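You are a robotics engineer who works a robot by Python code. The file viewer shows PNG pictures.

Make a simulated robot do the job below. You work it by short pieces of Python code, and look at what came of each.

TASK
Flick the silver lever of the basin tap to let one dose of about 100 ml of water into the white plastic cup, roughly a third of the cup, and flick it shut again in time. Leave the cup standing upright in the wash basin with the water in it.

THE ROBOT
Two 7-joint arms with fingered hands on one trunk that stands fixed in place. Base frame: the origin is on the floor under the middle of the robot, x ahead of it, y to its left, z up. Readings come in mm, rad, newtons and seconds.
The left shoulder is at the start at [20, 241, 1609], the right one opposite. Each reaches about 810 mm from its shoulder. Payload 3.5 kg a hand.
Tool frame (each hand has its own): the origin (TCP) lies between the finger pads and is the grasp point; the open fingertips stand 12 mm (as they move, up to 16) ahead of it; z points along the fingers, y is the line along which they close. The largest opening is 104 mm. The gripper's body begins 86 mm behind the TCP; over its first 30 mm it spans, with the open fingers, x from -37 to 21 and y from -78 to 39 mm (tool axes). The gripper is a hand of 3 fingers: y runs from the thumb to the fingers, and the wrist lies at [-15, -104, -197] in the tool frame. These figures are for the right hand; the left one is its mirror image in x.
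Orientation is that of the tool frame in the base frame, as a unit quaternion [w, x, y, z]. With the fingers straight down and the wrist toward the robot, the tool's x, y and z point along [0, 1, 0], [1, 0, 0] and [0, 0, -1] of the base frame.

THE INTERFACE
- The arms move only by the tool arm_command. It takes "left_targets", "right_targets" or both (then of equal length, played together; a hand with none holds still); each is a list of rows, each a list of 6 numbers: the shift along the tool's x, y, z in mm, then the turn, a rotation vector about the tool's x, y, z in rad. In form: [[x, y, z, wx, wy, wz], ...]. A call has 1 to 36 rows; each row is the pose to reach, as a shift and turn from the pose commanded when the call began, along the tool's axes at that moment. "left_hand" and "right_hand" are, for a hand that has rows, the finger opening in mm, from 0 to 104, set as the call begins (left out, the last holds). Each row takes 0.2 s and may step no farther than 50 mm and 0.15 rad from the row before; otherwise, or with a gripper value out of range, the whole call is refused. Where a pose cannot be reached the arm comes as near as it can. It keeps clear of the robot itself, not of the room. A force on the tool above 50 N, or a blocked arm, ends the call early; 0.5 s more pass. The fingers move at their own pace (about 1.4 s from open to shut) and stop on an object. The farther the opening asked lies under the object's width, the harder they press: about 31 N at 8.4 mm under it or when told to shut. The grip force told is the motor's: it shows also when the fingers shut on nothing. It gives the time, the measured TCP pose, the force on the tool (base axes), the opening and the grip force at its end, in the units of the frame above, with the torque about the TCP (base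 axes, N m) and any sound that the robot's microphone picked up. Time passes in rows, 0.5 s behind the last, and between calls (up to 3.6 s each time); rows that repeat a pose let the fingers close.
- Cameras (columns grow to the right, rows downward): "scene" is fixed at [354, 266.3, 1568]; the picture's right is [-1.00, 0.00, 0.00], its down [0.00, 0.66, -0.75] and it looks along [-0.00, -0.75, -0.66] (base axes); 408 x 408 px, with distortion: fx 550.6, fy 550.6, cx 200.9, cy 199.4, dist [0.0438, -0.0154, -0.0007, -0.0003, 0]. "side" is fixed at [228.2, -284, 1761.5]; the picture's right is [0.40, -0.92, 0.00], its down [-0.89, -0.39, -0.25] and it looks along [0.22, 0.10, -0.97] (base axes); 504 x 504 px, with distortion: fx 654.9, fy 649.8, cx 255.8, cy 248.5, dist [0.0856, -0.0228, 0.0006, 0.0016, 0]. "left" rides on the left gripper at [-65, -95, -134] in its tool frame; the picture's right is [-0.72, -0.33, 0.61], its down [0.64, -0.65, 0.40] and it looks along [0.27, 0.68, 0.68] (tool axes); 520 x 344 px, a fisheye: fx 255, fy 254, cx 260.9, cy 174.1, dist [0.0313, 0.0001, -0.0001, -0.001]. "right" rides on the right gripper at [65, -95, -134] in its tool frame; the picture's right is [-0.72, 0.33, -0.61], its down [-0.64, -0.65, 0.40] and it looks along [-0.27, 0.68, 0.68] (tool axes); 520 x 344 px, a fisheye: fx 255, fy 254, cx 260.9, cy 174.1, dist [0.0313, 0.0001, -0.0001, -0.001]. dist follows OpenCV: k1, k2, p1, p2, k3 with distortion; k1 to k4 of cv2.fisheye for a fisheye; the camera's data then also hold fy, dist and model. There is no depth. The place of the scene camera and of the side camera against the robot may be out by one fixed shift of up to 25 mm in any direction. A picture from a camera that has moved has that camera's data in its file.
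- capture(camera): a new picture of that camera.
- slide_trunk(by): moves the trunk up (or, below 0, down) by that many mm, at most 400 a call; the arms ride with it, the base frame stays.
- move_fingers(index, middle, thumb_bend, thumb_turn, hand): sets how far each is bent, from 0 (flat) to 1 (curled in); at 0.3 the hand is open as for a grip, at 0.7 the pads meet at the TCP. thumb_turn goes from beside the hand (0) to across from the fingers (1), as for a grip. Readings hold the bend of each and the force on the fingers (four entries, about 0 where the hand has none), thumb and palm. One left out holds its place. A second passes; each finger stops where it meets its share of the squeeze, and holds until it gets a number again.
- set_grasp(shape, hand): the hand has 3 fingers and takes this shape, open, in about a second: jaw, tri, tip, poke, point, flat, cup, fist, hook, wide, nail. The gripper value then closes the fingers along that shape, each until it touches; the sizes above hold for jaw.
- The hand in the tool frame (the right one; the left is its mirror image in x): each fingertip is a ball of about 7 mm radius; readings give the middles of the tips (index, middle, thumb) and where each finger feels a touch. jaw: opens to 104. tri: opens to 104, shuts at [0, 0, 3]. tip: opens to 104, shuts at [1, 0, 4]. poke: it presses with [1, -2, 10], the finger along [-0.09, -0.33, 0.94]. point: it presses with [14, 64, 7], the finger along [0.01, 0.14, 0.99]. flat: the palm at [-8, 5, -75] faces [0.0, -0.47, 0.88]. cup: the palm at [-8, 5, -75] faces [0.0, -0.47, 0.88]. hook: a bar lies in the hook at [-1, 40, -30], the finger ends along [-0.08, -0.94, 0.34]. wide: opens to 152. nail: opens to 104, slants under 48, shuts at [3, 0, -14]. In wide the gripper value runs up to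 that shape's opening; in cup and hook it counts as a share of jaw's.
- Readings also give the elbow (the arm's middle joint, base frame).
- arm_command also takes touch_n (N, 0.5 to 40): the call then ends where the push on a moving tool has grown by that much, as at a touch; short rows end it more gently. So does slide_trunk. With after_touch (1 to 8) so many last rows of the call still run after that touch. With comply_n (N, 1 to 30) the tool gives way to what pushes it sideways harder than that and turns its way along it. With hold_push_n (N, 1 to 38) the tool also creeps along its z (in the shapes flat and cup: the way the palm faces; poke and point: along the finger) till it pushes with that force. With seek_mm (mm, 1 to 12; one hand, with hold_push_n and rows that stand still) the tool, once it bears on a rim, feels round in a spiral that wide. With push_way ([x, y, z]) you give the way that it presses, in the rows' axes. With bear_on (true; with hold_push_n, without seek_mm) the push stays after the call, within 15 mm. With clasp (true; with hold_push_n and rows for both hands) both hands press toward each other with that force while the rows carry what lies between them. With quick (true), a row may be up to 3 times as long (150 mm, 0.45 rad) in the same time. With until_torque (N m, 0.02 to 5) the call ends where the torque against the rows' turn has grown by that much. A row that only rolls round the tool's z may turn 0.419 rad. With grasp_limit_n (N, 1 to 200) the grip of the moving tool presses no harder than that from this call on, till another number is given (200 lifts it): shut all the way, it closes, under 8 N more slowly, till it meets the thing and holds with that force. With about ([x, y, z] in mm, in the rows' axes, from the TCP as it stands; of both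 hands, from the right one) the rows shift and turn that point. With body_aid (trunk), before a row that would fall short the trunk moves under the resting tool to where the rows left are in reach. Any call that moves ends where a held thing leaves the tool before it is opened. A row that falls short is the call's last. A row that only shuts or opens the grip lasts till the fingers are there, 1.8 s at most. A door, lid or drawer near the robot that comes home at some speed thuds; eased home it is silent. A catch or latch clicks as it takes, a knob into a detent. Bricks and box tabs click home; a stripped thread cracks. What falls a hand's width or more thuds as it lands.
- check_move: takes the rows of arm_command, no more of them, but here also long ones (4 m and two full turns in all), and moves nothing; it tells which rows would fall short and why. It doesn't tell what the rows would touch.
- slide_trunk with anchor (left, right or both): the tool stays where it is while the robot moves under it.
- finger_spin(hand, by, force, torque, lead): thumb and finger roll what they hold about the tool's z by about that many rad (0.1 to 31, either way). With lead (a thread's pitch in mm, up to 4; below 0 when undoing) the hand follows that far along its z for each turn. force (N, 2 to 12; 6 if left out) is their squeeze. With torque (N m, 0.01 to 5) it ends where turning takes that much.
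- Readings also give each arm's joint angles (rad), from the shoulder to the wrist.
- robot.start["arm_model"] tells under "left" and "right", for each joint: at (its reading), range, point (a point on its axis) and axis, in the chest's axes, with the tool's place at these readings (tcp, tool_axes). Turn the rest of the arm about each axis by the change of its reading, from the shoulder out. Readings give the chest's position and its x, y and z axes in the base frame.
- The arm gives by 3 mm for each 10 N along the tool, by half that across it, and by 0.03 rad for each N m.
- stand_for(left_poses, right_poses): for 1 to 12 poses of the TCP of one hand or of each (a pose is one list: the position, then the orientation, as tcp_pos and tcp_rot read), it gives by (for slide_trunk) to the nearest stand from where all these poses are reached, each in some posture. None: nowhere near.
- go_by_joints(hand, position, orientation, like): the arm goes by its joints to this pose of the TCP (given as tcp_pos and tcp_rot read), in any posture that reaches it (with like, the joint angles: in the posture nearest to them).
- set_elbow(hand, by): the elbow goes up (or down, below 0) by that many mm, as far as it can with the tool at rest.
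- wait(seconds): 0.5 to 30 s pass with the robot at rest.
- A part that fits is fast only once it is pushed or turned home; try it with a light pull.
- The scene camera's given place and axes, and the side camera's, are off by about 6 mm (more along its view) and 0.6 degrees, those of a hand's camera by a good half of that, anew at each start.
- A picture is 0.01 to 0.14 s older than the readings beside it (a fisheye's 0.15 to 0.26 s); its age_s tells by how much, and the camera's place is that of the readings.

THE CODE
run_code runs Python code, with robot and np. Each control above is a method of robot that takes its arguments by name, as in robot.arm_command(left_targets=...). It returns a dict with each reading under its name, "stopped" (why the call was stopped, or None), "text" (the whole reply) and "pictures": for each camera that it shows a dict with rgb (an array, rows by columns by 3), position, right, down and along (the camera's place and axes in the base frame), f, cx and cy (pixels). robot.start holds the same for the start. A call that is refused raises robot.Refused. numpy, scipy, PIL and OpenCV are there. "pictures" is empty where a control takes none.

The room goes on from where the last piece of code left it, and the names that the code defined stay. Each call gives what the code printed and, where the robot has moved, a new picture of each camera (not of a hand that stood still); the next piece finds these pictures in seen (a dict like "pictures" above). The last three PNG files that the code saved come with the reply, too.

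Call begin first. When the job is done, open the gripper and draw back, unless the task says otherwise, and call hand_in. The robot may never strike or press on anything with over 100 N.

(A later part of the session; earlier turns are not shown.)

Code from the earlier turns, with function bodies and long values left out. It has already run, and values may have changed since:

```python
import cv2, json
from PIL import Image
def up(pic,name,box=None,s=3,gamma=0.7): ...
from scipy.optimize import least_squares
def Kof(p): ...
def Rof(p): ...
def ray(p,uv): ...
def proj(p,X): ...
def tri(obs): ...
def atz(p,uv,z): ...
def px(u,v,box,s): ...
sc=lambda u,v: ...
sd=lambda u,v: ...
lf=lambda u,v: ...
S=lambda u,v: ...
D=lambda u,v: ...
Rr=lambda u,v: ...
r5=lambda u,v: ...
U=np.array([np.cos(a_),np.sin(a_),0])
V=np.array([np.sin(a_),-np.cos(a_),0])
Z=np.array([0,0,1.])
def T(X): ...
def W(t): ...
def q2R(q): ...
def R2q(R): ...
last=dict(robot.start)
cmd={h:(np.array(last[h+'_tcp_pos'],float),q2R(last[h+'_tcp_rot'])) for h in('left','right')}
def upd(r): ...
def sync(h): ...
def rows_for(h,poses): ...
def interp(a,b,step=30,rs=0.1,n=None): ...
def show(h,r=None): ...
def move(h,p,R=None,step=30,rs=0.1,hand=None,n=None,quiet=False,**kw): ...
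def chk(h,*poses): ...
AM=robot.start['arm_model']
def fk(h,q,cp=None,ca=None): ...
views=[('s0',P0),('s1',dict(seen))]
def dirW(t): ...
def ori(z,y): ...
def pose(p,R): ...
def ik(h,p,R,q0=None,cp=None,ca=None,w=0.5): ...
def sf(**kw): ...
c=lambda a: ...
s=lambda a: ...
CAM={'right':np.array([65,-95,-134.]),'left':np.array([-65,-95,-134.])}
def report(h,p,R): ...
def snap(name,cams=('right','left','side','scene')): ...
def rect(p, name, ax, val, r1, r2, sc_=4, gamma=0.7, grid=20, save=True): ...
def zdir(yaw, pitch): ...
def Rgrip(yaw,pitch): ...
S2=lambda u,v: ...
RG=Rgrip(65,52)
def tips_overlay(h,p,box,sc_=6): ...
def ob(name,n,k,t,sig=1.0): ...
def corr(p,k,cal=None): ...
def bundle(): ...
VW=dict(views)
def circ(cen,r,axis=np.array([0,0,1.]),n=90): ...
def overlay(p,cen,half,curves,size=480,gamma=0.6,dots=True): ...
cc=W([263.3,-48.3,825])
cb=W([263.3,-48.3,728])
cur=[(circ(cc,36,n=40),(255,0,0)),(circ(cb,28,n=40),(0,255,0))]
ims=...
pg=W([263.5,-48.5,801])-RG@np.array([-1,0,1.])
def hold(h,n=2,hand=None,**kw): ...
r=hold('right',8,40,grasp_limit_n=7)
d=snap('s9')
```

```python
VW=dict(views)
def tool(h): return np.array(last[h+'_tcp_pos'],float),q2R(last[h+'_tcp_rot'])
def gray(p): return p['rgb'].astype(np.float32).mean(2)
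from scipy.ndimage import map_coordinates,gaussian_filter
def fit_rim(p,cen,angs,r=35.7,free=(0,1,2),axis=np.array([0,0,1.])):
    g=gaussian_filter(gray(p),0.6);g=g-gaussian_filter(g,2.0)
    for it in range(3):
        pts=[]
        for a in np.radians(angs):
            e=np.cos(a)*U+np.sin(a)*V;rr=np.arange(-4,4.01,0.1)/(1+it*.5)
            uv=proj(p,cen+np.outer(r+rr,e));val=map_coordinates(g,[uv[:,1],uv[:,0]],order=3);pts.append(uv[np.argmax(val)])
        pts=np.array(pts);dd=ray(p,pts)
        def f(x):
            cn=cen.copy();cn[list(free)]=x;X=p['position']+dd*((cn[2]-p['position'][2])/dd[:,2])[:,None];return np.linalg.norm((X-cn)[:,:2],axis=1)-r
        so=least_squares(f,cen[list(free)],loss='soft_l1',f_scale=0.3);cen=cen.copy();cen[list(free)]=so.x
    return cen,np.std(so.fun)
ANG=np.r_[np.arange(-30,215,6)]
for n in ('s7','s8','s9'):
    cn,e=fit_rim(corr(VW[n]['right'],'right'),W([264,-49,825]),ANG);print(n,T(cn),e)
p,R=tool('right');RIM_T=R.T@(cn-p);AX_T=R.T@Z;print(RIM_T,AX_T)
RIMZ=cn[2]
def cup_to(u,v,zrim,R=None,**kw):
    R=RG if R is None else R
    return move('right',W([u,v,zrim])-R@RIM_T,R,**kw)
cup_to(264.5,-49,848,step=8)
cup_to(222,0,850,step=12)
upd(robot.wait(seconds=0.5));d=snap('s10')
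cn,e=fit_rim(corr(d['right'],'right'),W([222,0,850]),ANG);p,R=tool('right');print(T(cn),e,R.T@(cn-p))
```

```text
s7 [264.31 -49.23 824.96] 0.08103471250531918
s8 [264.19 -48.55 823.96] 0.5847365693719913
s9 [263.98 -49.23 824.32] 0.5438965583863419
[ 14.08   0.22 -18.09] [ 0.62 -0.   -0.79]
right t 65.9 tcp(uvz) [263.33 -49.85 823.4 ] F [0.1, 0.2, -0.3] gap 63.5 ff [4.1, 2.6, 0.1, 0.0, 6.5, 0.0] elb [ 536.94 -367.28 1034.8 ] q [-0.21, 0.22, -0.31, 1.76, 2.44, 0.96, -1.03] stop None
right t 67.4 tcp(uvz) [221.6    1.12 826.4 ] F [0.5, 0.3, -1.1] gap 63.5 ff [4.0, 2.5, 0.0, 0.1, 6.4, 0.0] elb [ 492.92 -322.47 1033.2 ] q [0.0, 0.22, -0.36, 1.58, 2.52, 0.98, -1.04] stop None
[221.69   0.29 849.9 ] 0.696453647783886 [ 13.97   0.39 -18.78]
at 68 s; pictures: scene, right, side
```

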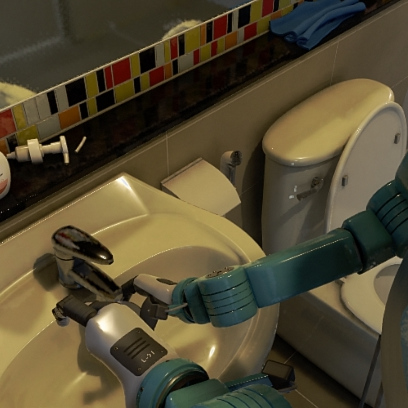

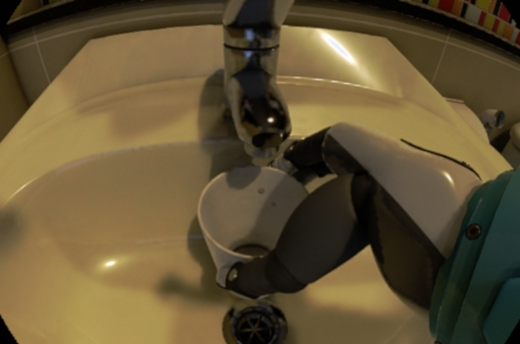

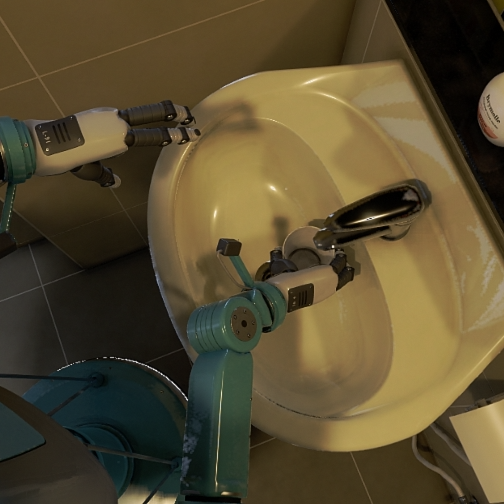

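```python
ANG=np.r_[np.arange(-10,170,5)]
def rim_now(guess=None):
    pic=corr(robot.capture(camera='right')['pictures']['right'],'right');p,R=tool('right')
    cn,e=fit_rim(pic,p+R@RIM_T if guess is None else guess,ANG);return T(cn),R.T@(cn-p),round(e,2)
print(rim_now())
for z in (843,838,834,831,829,827,825):
    r=cup_to(221,0,z,step=2,touch_n=2.5,quiet=True)
    r2=upd(robot.wait(seconds=1))
    print(z,r['stopped'],r2['right_mean force'],r2['right_torque'],r2['right_finger forces'],rim_now())
    if r['stopped'] or np.linalg.norm(r2['right_mean force'])>0.9:break
```

```text
(array([221.06,   0.52, 849.09]), array([ 13.85,   0.86, -17.86]), np.float64(0.46))
843 None [-0.02, 0.14, -0.4] [0.01, -0.01, -0.01] [4.0, 2.5, 0.0, 0.0, 6.4, 0.0] (array([219.31,  -0.52, 840.94]), array([ 14.36,   1.11, -17.76]), np.float64(0.47))
838 None [-0.28, -0.14, -0.43] [0.0, 0.03, -0.02] [4.1, 2.8, 0.0, 0.0, 6.4, 0.0] (array([219.79,  -2.87, 837.67]), array([ 13.43,   1.04, -19.81]), np.float64(0.43))
834 None [-0.24, 0.09, 2.25] [-0.05, -0.04, -0.01] [3.7, 2.8, 0.1, 0.1, 6.5, 0.1] (array([220.05,  -1.54, 834.78]), array([ 13.74,   1.32, -19.56]), np.float64(0.54))
at 74 s; pictures: scene, right, side
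```

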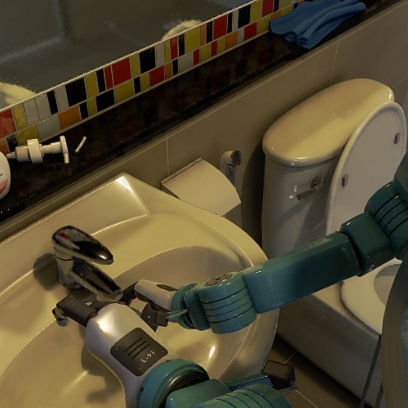

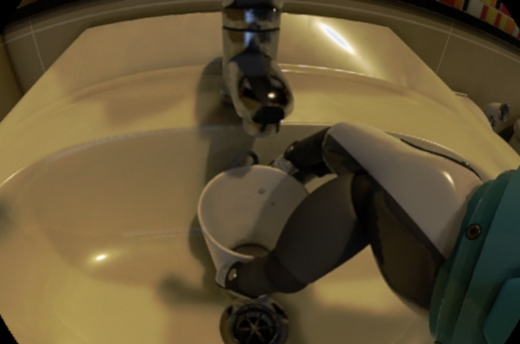

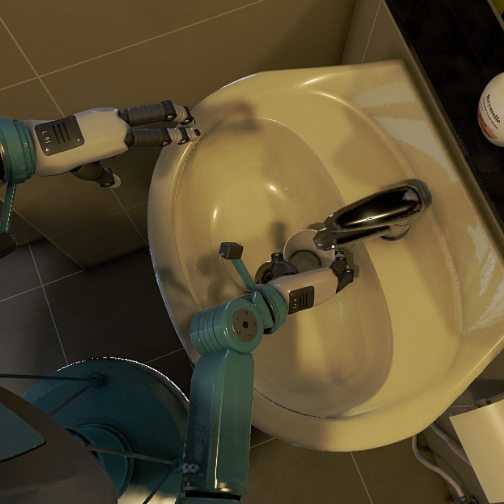

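```python
cup_to(235,-10,850,step=8)
RG2=Rgrip(75,52)
pr=pose(W([209,-3,852])-RG2@RIM_T,RG2)
for yaw in (-25,-35,-45,-55):
  o=[]
  for pitch in (-15,-5,5,15):
    R=ori(zdir(yaw,pitch),(0,0,-1));p=W([197,0,972])
    o.append(str(pitch)+' '+sf(left_poses=[pose(p,R),pose(p+[0,0,15],R)],right_poses=[pr,pr]))
  print('L yaw',yaw,o)
```

```text
right t 74.9 tcp(uvz) [233.57 -11.24 826.3 ] F [1.4, 0.5, -0.5] gap 63.5 ff [4.1, 2.7, 0.1, 0.0, 6.4, 0.0] elb [ 503.33 -333.85 1032.9 ] q [-0.05, 0.22, -0.36, 1.62, 2.5, 0.99, -1.02] stop None
L yaw -25 ['-15 by: -200.0', '-5 by: -200.0', '5 by: -200.0', '15 by: -200.0']
L yaw -35 ['-15 by: -200.0', '-5 by: -200.0', '5 by: -200.0', '15 by: -200.0']
L yaw -45 ['-15 by: -200.0', '-5 by: -200.0', '5 by: -200.0', '15 by: -200.0']
L yaw -55 ['-15 by: -200.0', '-5 by: -200.0', '5 by: -200.0', '15 by: -200.0']
at 75 s; pictures: scene, right, side
```

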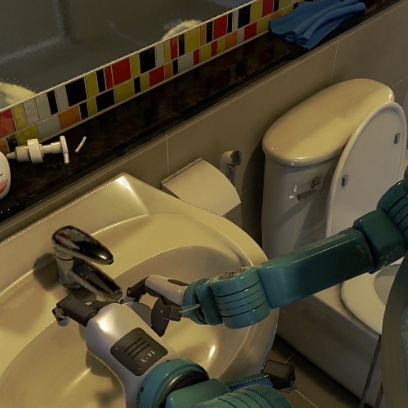

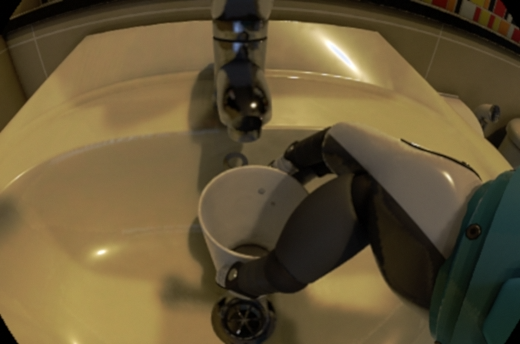

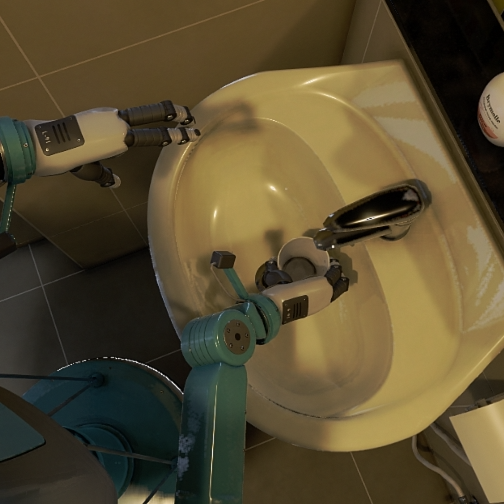

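```python
def chest(z):
    pit=np.interp(z,[1000,1130,1330,1500],[0.22,0.14,0.05,0.006]);x=np.interp(z,[1000,1130,1330,1500],[75,48,18,3])
    return np.array([x,0,z]),np.array([[np.cos(pit),0,-np.sin(pit)],[0,1,0],[np.sin(pit),0,np.cos(pit)]])
RLv=ori(zdir(-45,0),(0,0,-1));pLv=W([197,0,972])
rng=np.random.default_rng(0);rg=np.array(AM['left']['range']);cp,ca=chest(1130);sols=[]
for i in range(60):
    q,e=ik('left',pLv,RLv,rng.uniform(rg[:,0],rg[:,1]),cp,ca,w=0.05)
    if e<1: sols.append(q)
for q in sorted(sols,key=lambda q:(round(q[5]>0),q[2])):
    pts,_,_=fk('left',q,cp,ca);print(q,'elb',T(pts[3]).round(),pts[3].round())
print(last['left_joint angles'])
```

```text
Traceback (most recent call last):
  File "code31", line 10, in <module>
    for q in sorted(sols,key=lambda q:(round(q[5]>0),q[2])):
             ~~~~~~^^^^^^^^^^^^^^^^^^^^^^^^^^^^^^^^^^^^^^^^
  File "code31", line 10, in <lambda>
    for q in sorted(sols,key=lambda q:(round(q[5]>0),q[2])):
                                       ~~~~~^^^^^^^^
TypeError: type numpy.bool doesn't define __round__ method
at 75 s; pictures: none, as the robot has not moved
```

```python
for q in sorted(sols,key=lambda q:(int(q[5]>0),q[2]))[::2]:
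    pts,_,_=fk('left',q,cp,ca);print(q,'elb',T(pts[3]).round(),pts[3].round())
print(last['left_joint angles'])
```

```text
[ 2.14 -0.37 -2.47  1.17 -2.36 -0.46  1.43] elb [ 584.  164. 1221.] [ 327.  115. 1221.]
[ 1.93 -0.19 -2.09  1.17  2.84 -0.38  2.14] elb [ 594.  215. 1176.] [ 355.  158. 1176.]
[ 1.71 -0.11 -1.76  1.17  2.1  -0.54  2.57] elb [ 602.  235. 1122.] [ 364.  178. 1122.]
[ 1.6  -0.1  -1.6   1.17  1.87 -0.65  2.65] elb [ 605.  236. 1095.] [ 363.  181. 1095.]
[ 1.46 -0.11 -1.39  1.17  1.62 -0.8   2.69] elb [ 608.  230. 1059.] [ 356.  179. 1059.]
[ 1.22 -0.21 -1.01  1.17  1.24 -1.07  2.64] elb [ 609.  195. 1004.] [ 331.  155. 1004.]
[ 1.02 -0.38 -0.65  1.17  0.89 -1.32  2.5 ] elb [606. 138. 971.] [293. 112. 971.]
[ 1.02 -0.38 -0.65  1.17  0.89 -1.32  2.5 ] elb [606. 138. 971.] [293. 112. 971.]
[ 2.05 -0.28 -2.29  1.17  0.31  0.39 -1.42] elb [ 589.  190. 1203.] [ 342.  137. 1203.]
[ 2.   -0.24 -2.22  1.17  0.08  0.37 -1.27] elb [ 591.  200. 1194.] [ 348.  146. 1194.]
[ 1.89 -0.17 -2.04  1.17 -0.44  0.4  -0.91] elb [ 596.  219. 1168.] [ 358.  163. 1168.]
[ 1.65 -0.1  -1.67  1.17 -1.17  0.6  -0.52] elb [ 604.  236. 1107.] [ 364.  181. 1107.]
[ 1.57 -0.1  -1.55  1.17 -1.33  0.68 -0.48] elb [ 606.  236. 1087.] [ 362.  181. 1087.]
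[ 1.24 -0.19 -1.05  1.17 -1.86  1.04 -0.49] elb [ 609.  200. 1009.] [ 334.  158. 1009.]
[ 1.02 -0.38 -0.65  1.17 -2.25  1.32 -0.64] elb [606. 138. 971.] [293. 112. 971.]
[0.599, 0.367, -0.977, 2.028, 0.23, -0.888, 0.485]
at 75 s; pictures: none, as the robot has not moved
```

```python
RLs=ori(zdir(-25,0),(0,0,-1));pLs=W([290,80,1110])
q0=np.array(last['left_joint angles'])
q1,e=ik('left',pLs,RLs,[0.9,0.2,-1.2,1.6,1.3,-0.8,2.5],w=0.3);print(q1,e)
path=[]
for k in np.linspace(0,1,31)[1:]:
    pts,t,R=fk('left',q0+(q1-q0)*k);path.append((t,R))
    if round(k*30)%3==0:print(round(k,1),'tcp',T(t).round(),'cam',T(t+R@CAM['left']).round(),'wr',T(pts[5]).round(),'elb',T(pts[3]).round(),'fing',T(t+R@[0,60,0]).round(),'th',T(t+R@[0,-60,0]).round())
rows=rows_for('left',path)
print(robot.check_move(left_targets=rows)['text'])
print('right cam',T(tool('right')[0]+tool('right')[1]@CAM['right']),T(fk('right',last['right_joint angles'])[0][5]))
```

```text
[ 0.78  0.1  -0.9   1.67  0.82 -1.1   2.98] 0.001289796783577977
0.1 tcp [ 373.  113. 1062.] cam [ 513.   55. 1153.] wr [ 560.  142. 1181.] elb [ 813.  225. 1092.] fing [ 321.  126. 1088.] th [ 426.  100. 1035.]
0.2 tcp [ 365.  102. 1066.] cam [ 495.   58. 1177.] wr [ 550.  144. 1184.] elb [ 803.  223. 1094.] fing [ 313.  127. 1085.] th [ 416.   77. 1048.]
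0.3 tcp [ 355.   93. 1073.] cam [ 476.   67. 1200.] wr [ 541.  145. 1187.] elb [ 794.  221. 1096.] fing [ 307.  127. 1081.] th [ 404.   59. 1065.]
0.4 tcp [ 345.   86. 1081.] cam [ 457.   82. 1218.] wr [ 531.  147. 1190.] elb [ 785.  219. 1098.] fing [ 301.  126. 1077.] th [ 390.   46. 1085.]
0.5 tcp [ 335.   81. 1089.] cam [ 438.  101. 1231.] wr [ 521.  148. 1194.] elb [ 776.  217. 1100.] fing [ 296.  124. 1072.] th [ 373.   39. 1107.]
0.6 tcp [ 324.   79. 1097.] cam [ 421.  123. 1238.] wr [ 512.  149. 1198.] elb [ 767.  215. 1103.] fing [ 293.  119. 1066.] th [ 356.   39. 1128.]
0.7 tcp [ 314.   78. 1104.] cam [ 407.  145. 1238.] wr [ 502.  149. 1202.] elb [ 758.  212. 1106.] fing [ 290.  113. 1061.] th [ 338.   44. 1146.]
0.8 tcp [ 305.   79. 1108.] cam [ 395.  166. 1232.] wr [ 493.  150. 1206.] elb [ 749.  210. 1109.] fing [ 289.  104. 1056.] th [ 320.   54. 1160.]
0.9 tcp [ 297.   80. 1110.] cam [ 388.  183. 1221.] wr [ 484.  150. 1210.] elb [ 740.  207. 1112.] fing [ 289.   93. 1052.] th [ 304.   66. 1168.]
1.0 tcp [ 290.   80. 1110.] cam [ 384.  196. 1205.] wr [ 475.  150. 1214.] elb [ 731.  204. 1116.] fing [ 290.   80. 1050.] th [ 290.   80. 1170.]
every row is in reach
left fingertips at the last pose, as now bent (base frame): [[484.0, -152.0, 1051.0], [468.0, -159.0, 1050.0], [478.0, -153.0, 1168.0]]
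right cam [332.8    1.03 971.94] [386.6  -87.96 971.95]
at 75 s; pictures: scene, side
```

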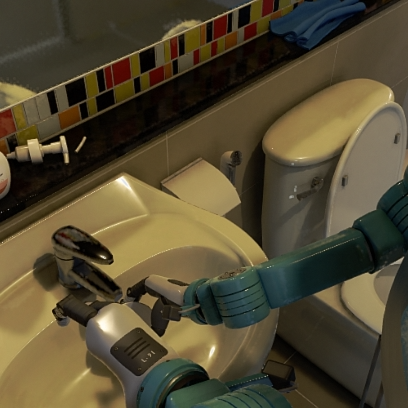

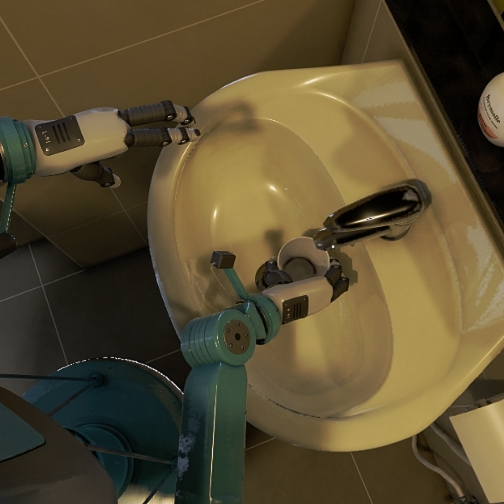

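```python
r=upd(robot.arm_command(left_targets=rows[:26],left_hand=40));cmd['left']=path[25];show('left');print(np.array(r['left_tcp_pos'])-path[25][0])
```

```text
left t 80.6 tcp(uvz) [ 299.7    78.74 1107.9 ] F [-0.1, -0.4, -0.5] gap 41.2 ff [0.1, 0.1, 0.1, 0.0, 0.0, 0.0] elb [ 739.31  170.06 1088.7 ] q [0.63, 0.02, -0.75, 1.72, 0.66, -1.19, 2.5] stop None
[-0.92 -0.16 -1.69]
at 81 s; pictures: scene, left, side
```

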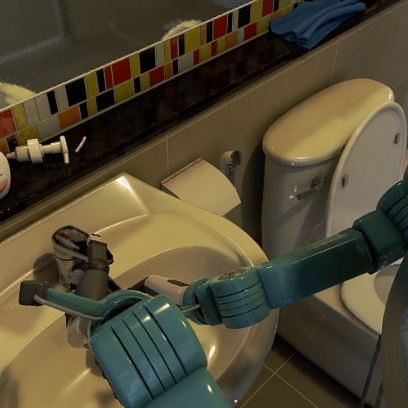

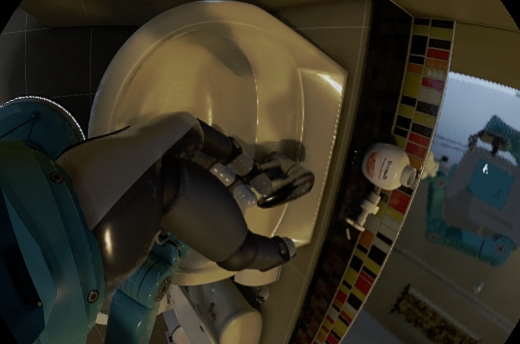

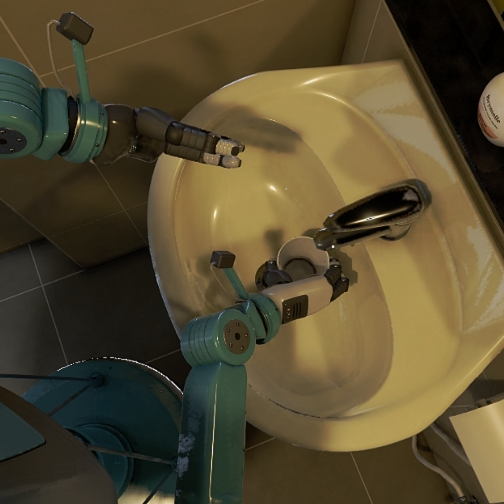

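```python
cup_to(260,-25,875,R=RG2,step=10,rs=0.04)
for i in range(2):
    r=upd(robot.slide_trunk(by=-50,anchor='both'));show('left');show('right');print(r['chest position'],r['text'].count('out of reach'))
    if r['stopped'] or r['right_elbow'][2]<930:break
sync('left')
```

```text
right t 81.9 tcp(uvz) [259.55 -24.78 851.3 ] F [0.0, 0.0, -0.1] gap 64.1 ff [3.8, 2.7, 0.1, 0.0, 6.3, 0.0] elb [ 495.06 -384.83 1045.9 ] q [-0.15, 0.37, -0.39, 1.84, 2.64, 0.96, -1.14] stop None
left t 83.4 tcp(uvz) [ 297.85   80.29 1110.  ] F [-0.3, 0.4, -0.2] gap 41.2 ff [0.0, 0.1, 0.0, 0.0, 0.0, 0.1] elb [ 714.92  180.36 1050.9 ] q [0.72, -0.0, -0.73, 1.81, 0.67, -1.32, 2.58] stop None
right t 83.4 tcp(uvz) [259.48 -24.99 850.9 ] F [0.4, -0.7, -0.9] gap 64.2 ff [4.3, 2.6, 0.1, 0.1, 6.5, 0.0] elb [ 481.04 -393.34 1003.1 ] q [-0.16, 0.42, -0.38, 2.04, 2.71, 1.1, -1.21] stop None
[27.2, 0.8, 1282.5] 0
left t 84.9 tcp(uvz) [ 298.34   80.79 1109.5 ] F [0.2, 1.0, 0.8] gap 41.2 ff [0.0, 0.0, 0.1, 0.0, 0.0, 0.1] elb [ 688.3   194.95 1019.7 ] q [0.83, -0.05, -0.69, 1.89, 0.68, -1.47, 2.67] stop None
right t 84.9 tcp(uvz) [259.34 -25.13 851.2 ] F [0.8, 0.3, -0.5] gap 62.2 ff [3.7, 2.7, 0.0, 0.0, 6.1, 0.0] elb [ 471.35 -391.64  952.9 ] q [-0.14, 0.45, -0.35, 2.24, 2.78, 1.26, -1.3] stop None
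[38.6, 0.3, 1230.3] 0
at 85 s; pictures: scene, right, side
```

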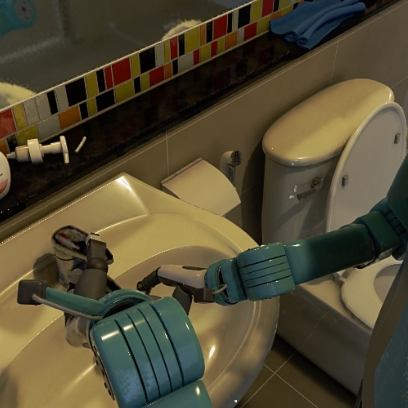

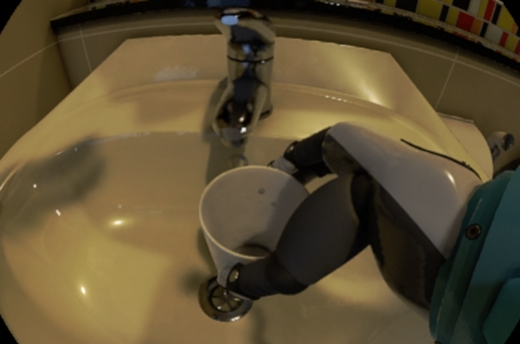

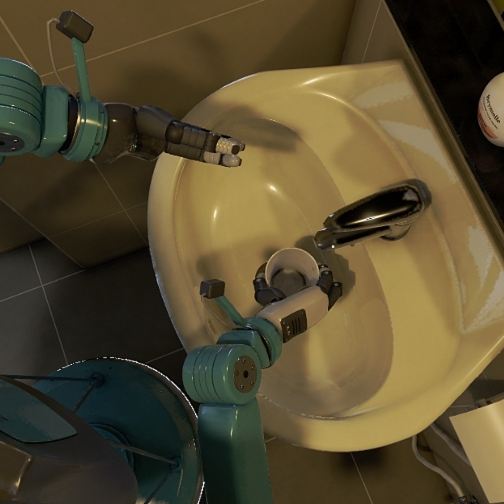

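```python
for yaw in (-35,-45,-55):
  for pitch in (-10,0,10):
    R=ori(zdir(yaw,pitch),(0,0,-1));p=W([197,0,972])
    q,e=ik('left',p,R)
    print(yaw,pitch,q,round(e,1),chk('left',(p-R[:,2]*60+[0,0,30],R),(p-R[:,2]*50,R),(p,R),(p+[0,0,20],R)).split('\n')[0][:230])
print(chk('right',(W([209,-3,852])-RG2@RIM_T,RG2)))
```

```text
-35 -10 [ 0.7  -0.34 -0.68  1.13  0.85 -0.92  2.34] 0.0 every row is in reach
-35 0 [ 0.78 -0.36 -0.73  1.13  0.72 -1.06  2.52] 0.0 every row is in reach
-35 10 [ 0.91 -0.38 -0.8   1.07  0.69 -1.2   2.66] 0.0 every row is in reach
-45 -10 [ 0.81 -0.38 -0.58  0.93  1.03 -1.04  2.06] 0.0 every row is in reach
-45 0 [ 0.88 -0.38 -0.66  0.95  0.91 -1.13  2.25] 0.0 every row is in reach
-45 10 [ 1.02 -0.38 -0.8   0.91  0.91 -1.2   2.42] 0.0 every row is in reach
-55 -10 [ 1.06 -0.38 -0.75  0.56  1.47 -1.06  1.77] 0.0 every row is in reach
-55 0 [ 1.1  -0.38 -0.81  0.64  1.31 -1.11  1.99] 0.0 every row is in reach
-55 10 [ 1.24 -0.38 -1.07  0.61  1.41 -1.11  2.14] 0.0 every row is in reach
every row is in reach
right fingertips at the last pose, as now bent (base frame): [[502.0, -296.0, 828.0], [491.0, -303.0, 818.0], [459.0, -233.0, 826.0]]
at 85 s; pictures: scene, side
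```

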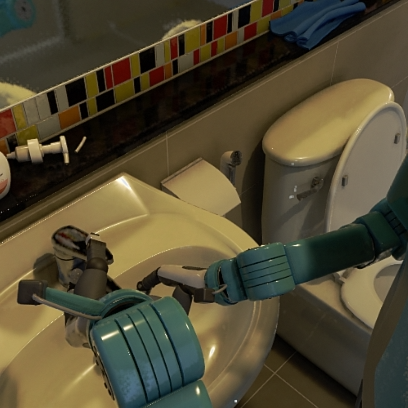

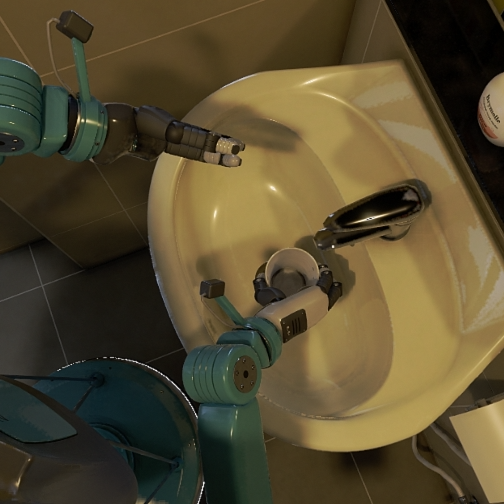

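```python
r=cup_to(235,-6,852,R=RG2,step=8,touch_n=3)
if not r['stopped']: r=cup_to(210,-3,852,R=RG2,step=4,touch_n=2.5)
r2=upd(robot.wait(seconds=3));print(r2['right_mean force'],r2['right_finger forces'],r2.get('right_touch'),rim_now())
d=snap('s11')
up(d['right'],'a.png',(170,80,350,280),5)
up(d['side'],'b.png',(200,170,400,340),5)
```

```text
right t 86.9 tcp(uvz) [234.8   -5.43 826.8 ] F [-0.8, -1.2, -0.6] gap 61.9 ff [3.8, 2.6, 0.0, 0.0, 5.8, 0.1] elb [ 456.21 -371.24  947.4 ] q [-0.05, 0.43, -0.36, 2.08, 2.79, 1.18, -1.28] stop None
right t 88.7 tcp(uvz) [209.12  -3.84 827.5 ] F [-0.8, 0.4, -0.6] gap 62.2 ff [3.7, 2.6, 0.1, 0.0, 5.8, 0.1] elb [ 443.17 -367.37  951.4 ] q [0.0, 0.45, -0.33, 2.03, 2.86, 1.16, -1.3] stop None
[0.02, -0.16, -0.48] [3.5, 2.8, 0.0, 0.0, 6.1, 0.1] [[4.5, 32.6, 2.8], [-10.9, 32.2, 3.9], [-0.4, -35.2, -0.9]] (array([210.58,  -5.34, 852.25]), array([ 14.06,  -0.93, -20.67]), np.float64(0.69))
at 92 s; pictures: scene, right, side, a.png, b.png
```

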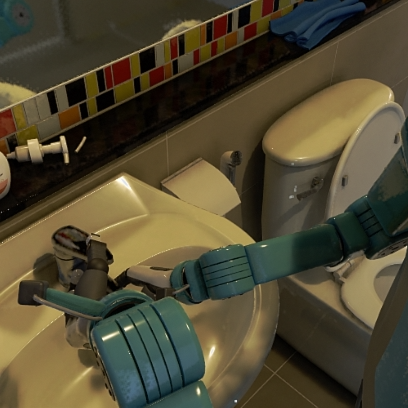

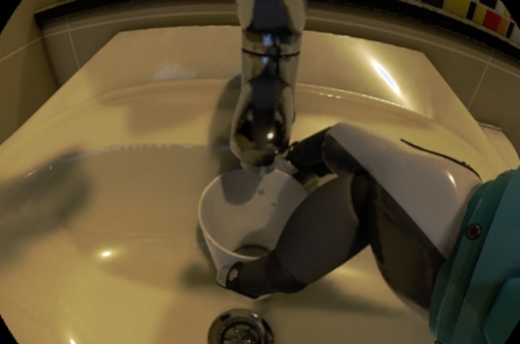

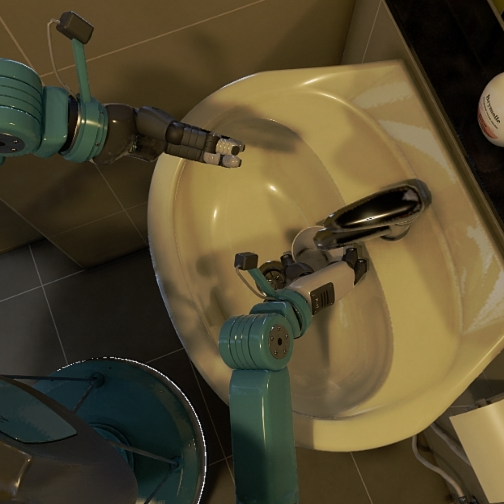

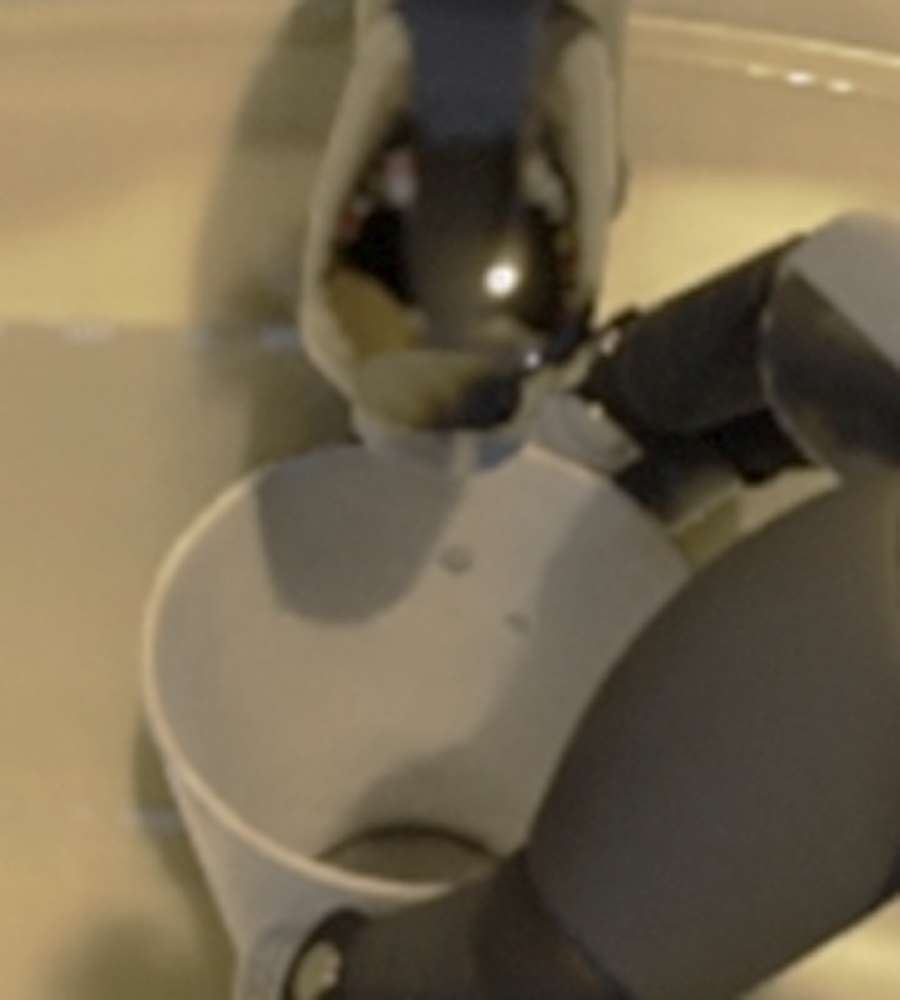

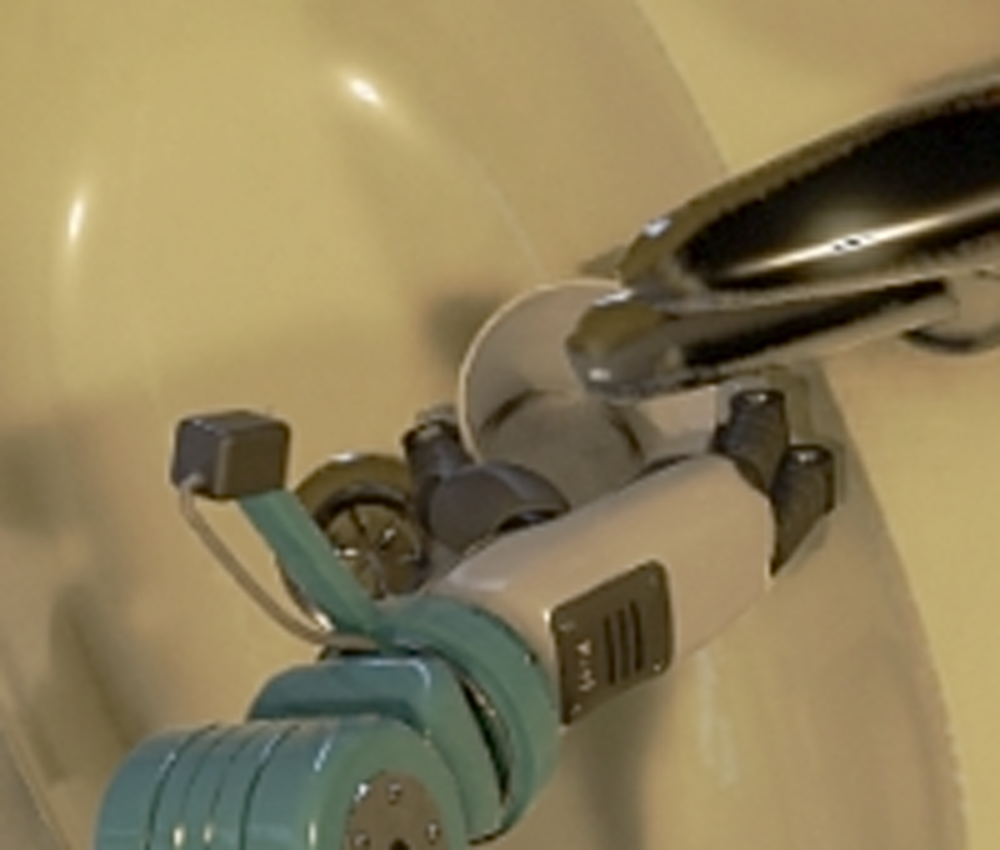

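```python
VW=dict(views)
def cup_fit(pic,verbose=True):
    p,R=tool('right');cn,e=fit_rim(pic,p+R@RIM_T,np.r_[np.arange(-35,130,4),np.arange(215,232,4)]);
    if verbose:print('rim',T(cn),e)
    return cn
pic=corr(VW['s11']['right'],'right');cn=cup_fit(pic)
R0_,R1_,HC=27.0,34.8,95.0
rad=lambda h:R0_+(R1_-R0_)*h/HC
vol=lambda h:np.pi/3*h*(R0_**2+R0_*rad(h)+rad(h)**2)/1000
hs=np.arange(0,HC,0.1);hof=lambda v:np.interp(v,vol(hs),hs)
cur=[(circ(cn,35.7,n=50),(255,0,0)),(circ(W([198,0,879]),10.5,n=30),(255,255,0)),(np.array([W([198,0,z]) for z in range(760,880,3)]),(255,255,0))]
for v_,col in ((0,(0,255,0)),(50,(0,255,255)),(100,(0,0,255)),(150,(255,0,255))):
    h=hof(v_);cur.append((circ(cn-Z*(HC-h),rad(h),n=60),col))
Image.fromarray(overlay(pic,cn,55,cur,size=900)).save('a.png')
print(hof(50),hof(100),hof(150))
```

```text
rim [209.37  -4.65 850.19] 0.6022880159981729
20.52431158692975 38.88471454829081 55.57469786268518
at 92 s; pictures: a.png
```

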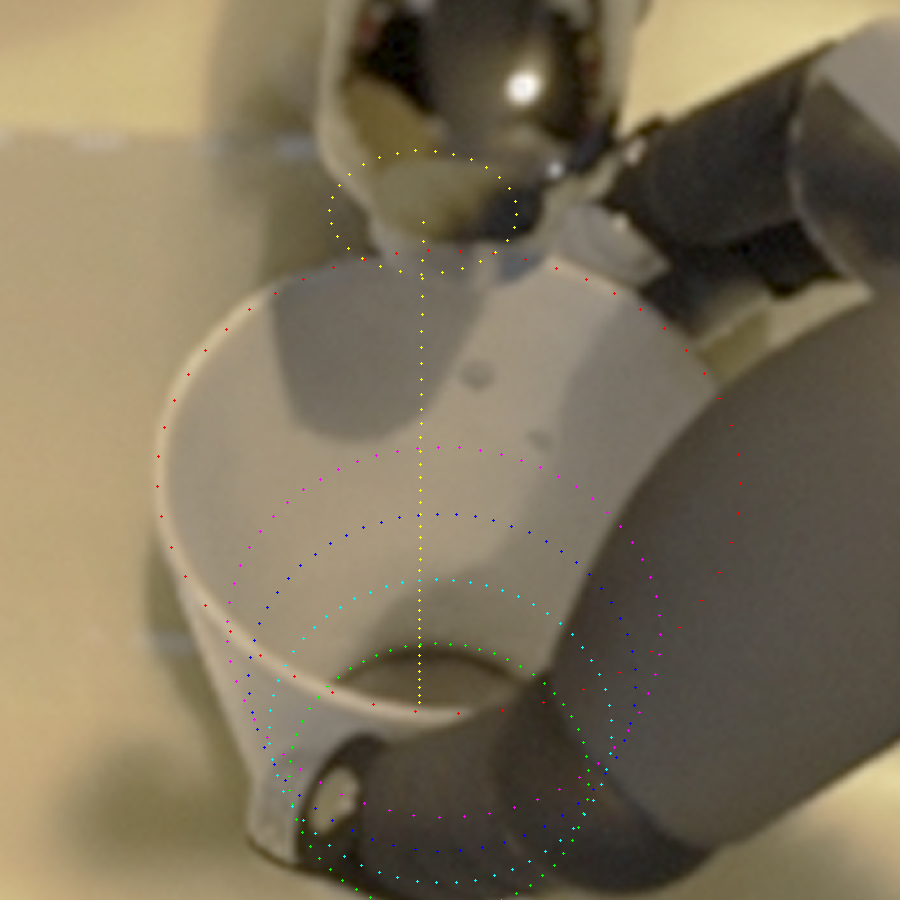

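```python
RLv=ori(zdir(-45,0),(0,0,-1));pLv=W([186,-1,968])-RLv[:,2]*3
ps=pLv-RLv[:,2]*70
report('left',ps+[0,0,60],RLv);report('left',ps,RLv)
print(chk('left',(ps+[0,0,60],RLv),(ps,RLv),(pLv,RLv)))
move('left',ps+[0,0,60],RLv,step=15,rs=0.06)
move('left',ps,RLv,step=12)
upd(robot.wait(seconds=0.5));show('left');show('right')
d=snap('s12')
```

```text
cam [ 286.41  191.33 1123.  ] wrist [ 387.81  179.41 1132.48] elbow [ 649.24  156.59 1035.07] thumb [ 234.08   47.08 1093.  ] fing [234.08  47.08 963.  ] q [ 0.87 -0.23 -0.6   1.29  0.94 -1.36  2.39] e 0.0
cam [ 286.41  191.33 1063.  ] wrist [ 387.81  179.41 1072.49] elbow [ 660.75  147.58 1019.18] thumb [ 234.08   47.08 1033.  ] fing [234.08  47.08 903.  ] q [ 0.8  -0.22 -0.62  1.18  0.95 -1.25  2.25] e 0.0
every row is in reach
left fingertips at the last pose, as now bent (base frame): [[500.0, -284.0, 941.0], [483.0, -283.0, 941.0], [494.0, -282.0, 996.0]]
left t 93.8 tcp(uvz) [ 237.18   48.54 1028.4 ] F [-0.2, 0.2, -0.8] gap 41.2 ff [0.1, 0.1, 0.1, 0.1, 0.0, 0.0] elb [ 656.67  218.14 1067.4 ] q [1.06, -0.04, -0.96, 1.29, 1.26, -1.09, 2.52] stop None
left t 95.3 tcp(uvz) [237.68  48.75 967.7 ] F [-0.9, -0.1, -0.4] gap 41.2 ff [0.0, 0.1, 0.1, 0.0, 0.1, 0.0] elb [ 662.3   211.17 1049.6 ] q [1.0, -0.04, -1.04, 1.19, 1.31, -0.97, 2.4] stop None
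left t 95.8 tcp(uvz) [238.09  50.03 965.8 ] F [-1.2, -0.7, 0.3] gap 41.2 ff [0.0, 0.0, 0.0, 0.0, 0.1, 0.0] elb [ 664.35  211.97 1053.  ] q [1.0, -0.03, -1.04, 1.19, 1.31, -0.97, 2.4] stop None
right t 95.8 tcp(uvz) [209.41  -3.98 827.3 ] F [0.2, 0.6, -0.1] gap 62.3 ff [3.6, 2.8, 0.1, 0.0, 6.0, 0.0] elb [ 440.7  -367.17  954.8 ] q [0.0, 0.45, -0.33, 2.03, 2.86, 1.16, -1.3] stop None
at 96 s; pictures: scene, left, side
```

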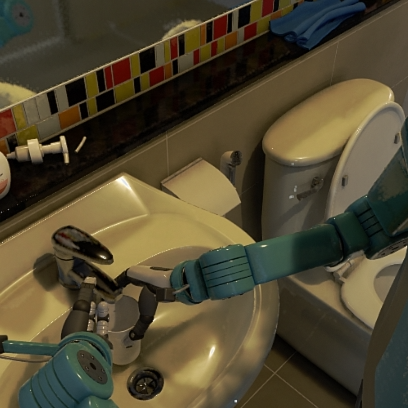

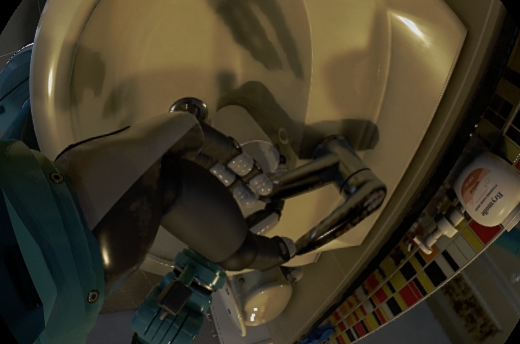

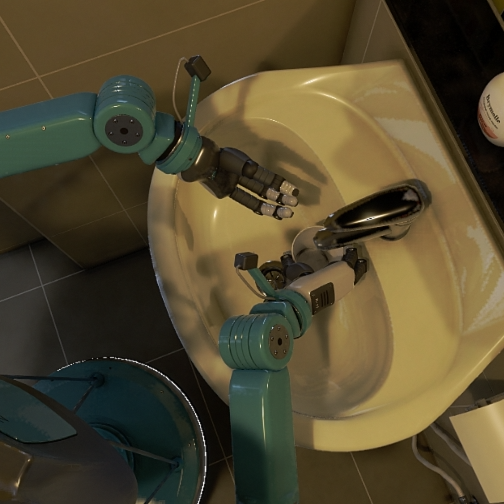

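```python
rect(corr(d['left'],'left'),'c.png','v',-2,(60,260),(840,1020),5,grid=10)
r=move('left',pLv,RLv,step=6,touch_n=2.5)
upd(robot.wait(seconds=1));show('left');print(last['left_mean force'],last['left_fingertips'])
d=snap('s13')
up(d['side'],'a.png',(230,150,440,300),5)
up(d['scene'],'b.png',(30,200,190,340),6)
```

```text
left t 99.1 tcp(uvz) [187.11  -1.24 968.3 ] F [0.4, -0.5, 1.0] gap 41.2 ff [0.1, 0.0, 0.0, 0.0, 0.1, 0.1] elb [ 608.4   184.28 1105.9 ] q [1.23, -0.22, -1.38, 0.87, 1.67, -0.73, 2.34] stop None
left t 100.1 tcp(uvz) [187.12  -1.52 968.4 ] F [-0.3, -0.2, 0.8] gap 41.2 ff [0.0, 0.0, 0.0, 0.0, 0.0, 0.1] elb [ 608.4   184.28 1105.9 ] q [1.23, -0.22, -1.38, 0.87, 1.67, -0.73, 2.34] stop None
[0.2, -0.09, -0.01] [[-6.3, 26.6, 3.9], [10.8, 27.0, 2.8], [-0.1, -28.2, 1.8]]
at 100 s; pictures: scene, left, side, c.png, a.png, b.png
```

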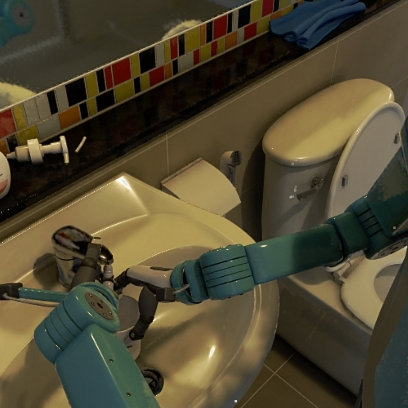

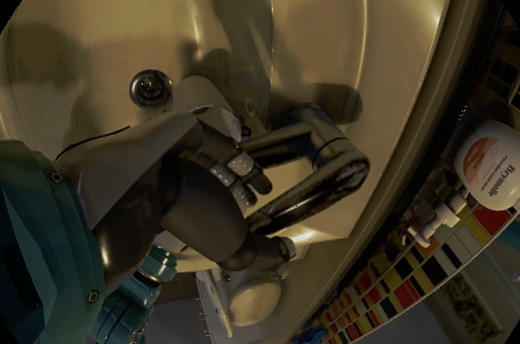

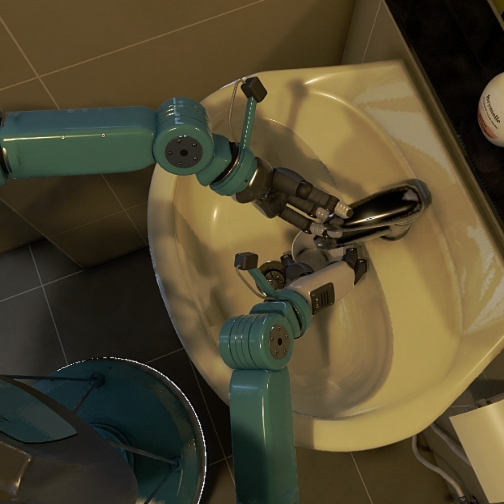

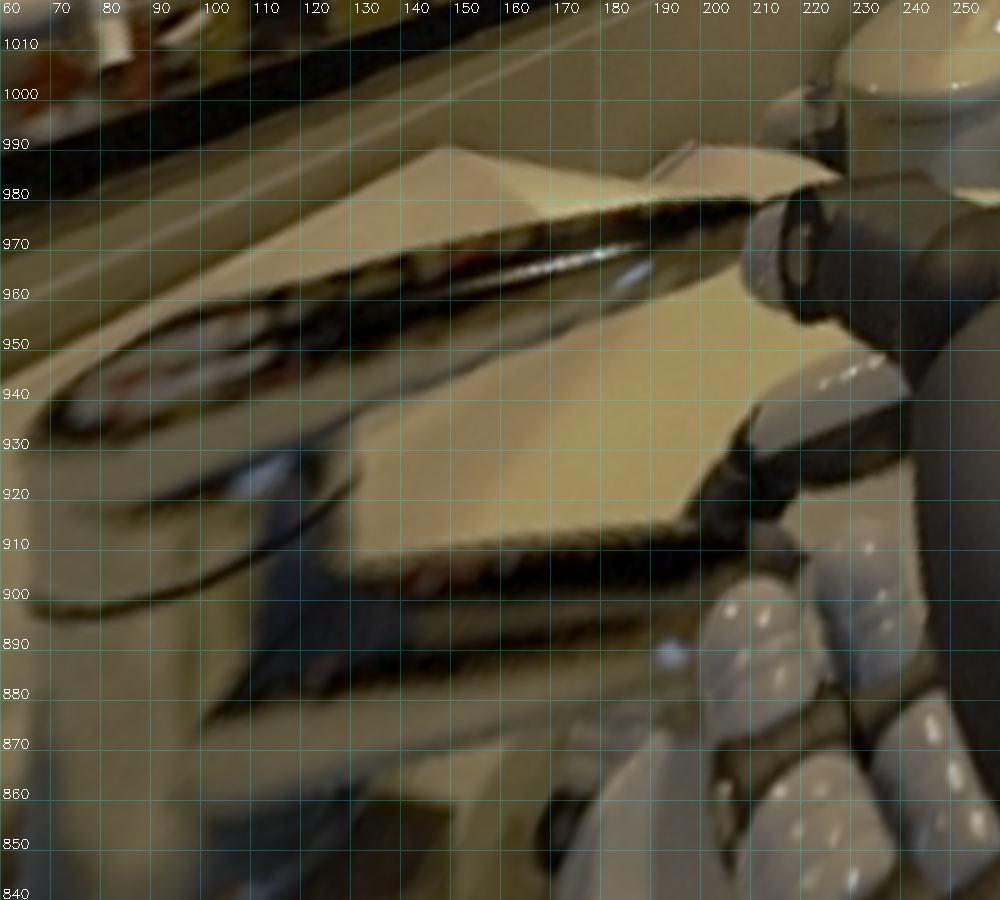

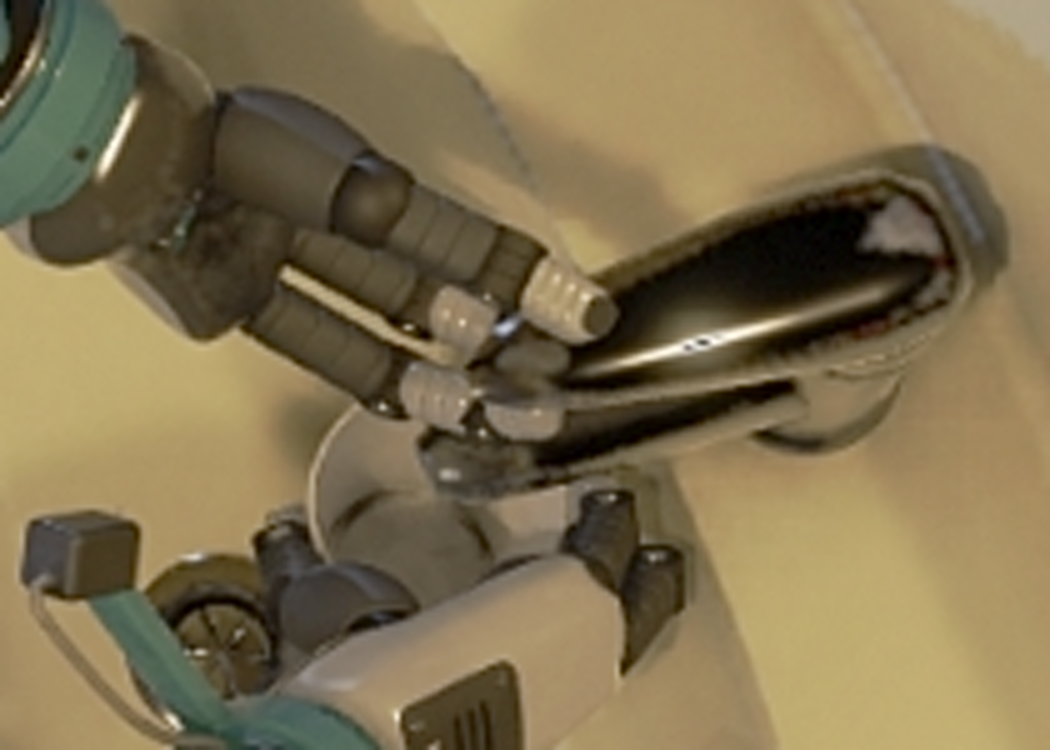

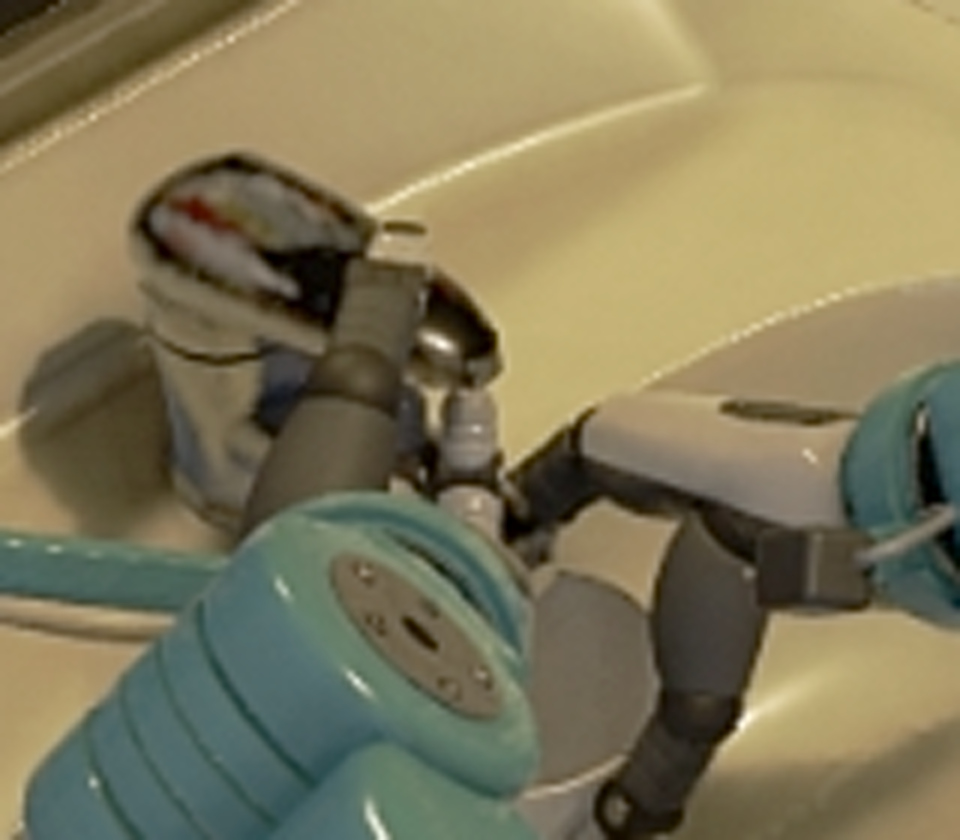

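```python
import time
pics=[]
for i in range(4):
    r=upd(robot.wait(seconds=0.5));t0=time.time();pics.append(robot.capture(camera='right')['pictures']['right']);print(r['t'],time.time()-t0,pics[-1]['age_s'],pics[-1]['rgb'][200:240,225:255].mean((0,1)))
a=np.array([p['rgb'] for p in pics],float);print('noise',a[:,195:240,220:270].std(0,ddof=1).mean((0,1)))
up(pics[-1],'a.png',(130,0,390,300),3.5)
sp=corr(d['side'],'side');pl,Rl=tool('left');tips=pl+np.array(last['left_fingertips'])@Rl.T;print(T(tips))
Image.fromarray(np.hstack([rect(sp,'','z',z,(-40,50),(150,240),6,save=False,grid=10) for z in (996,969,941)])).save('b.png')
```

```text
100.6 2.238024950027466 0.245 [106.25  90.58  66.59]
101.1 2.2108609676361084 0.223 [102.17  87.03  63.88]
101.6 1.9652698040008545 0.234 [103.77  88.37  64.9 ]
102.1 1.7590389251708984 0.245 [106.23  90.51  66.48]
noise [2.02 1.78 1.46]
[[179.75   0.3  941.83]
 [192.65 -10.97 941.35]
 [185.79  -2.74 996.6 ]]
at 102 s; pictures: scene, side, a.png, b.png
```

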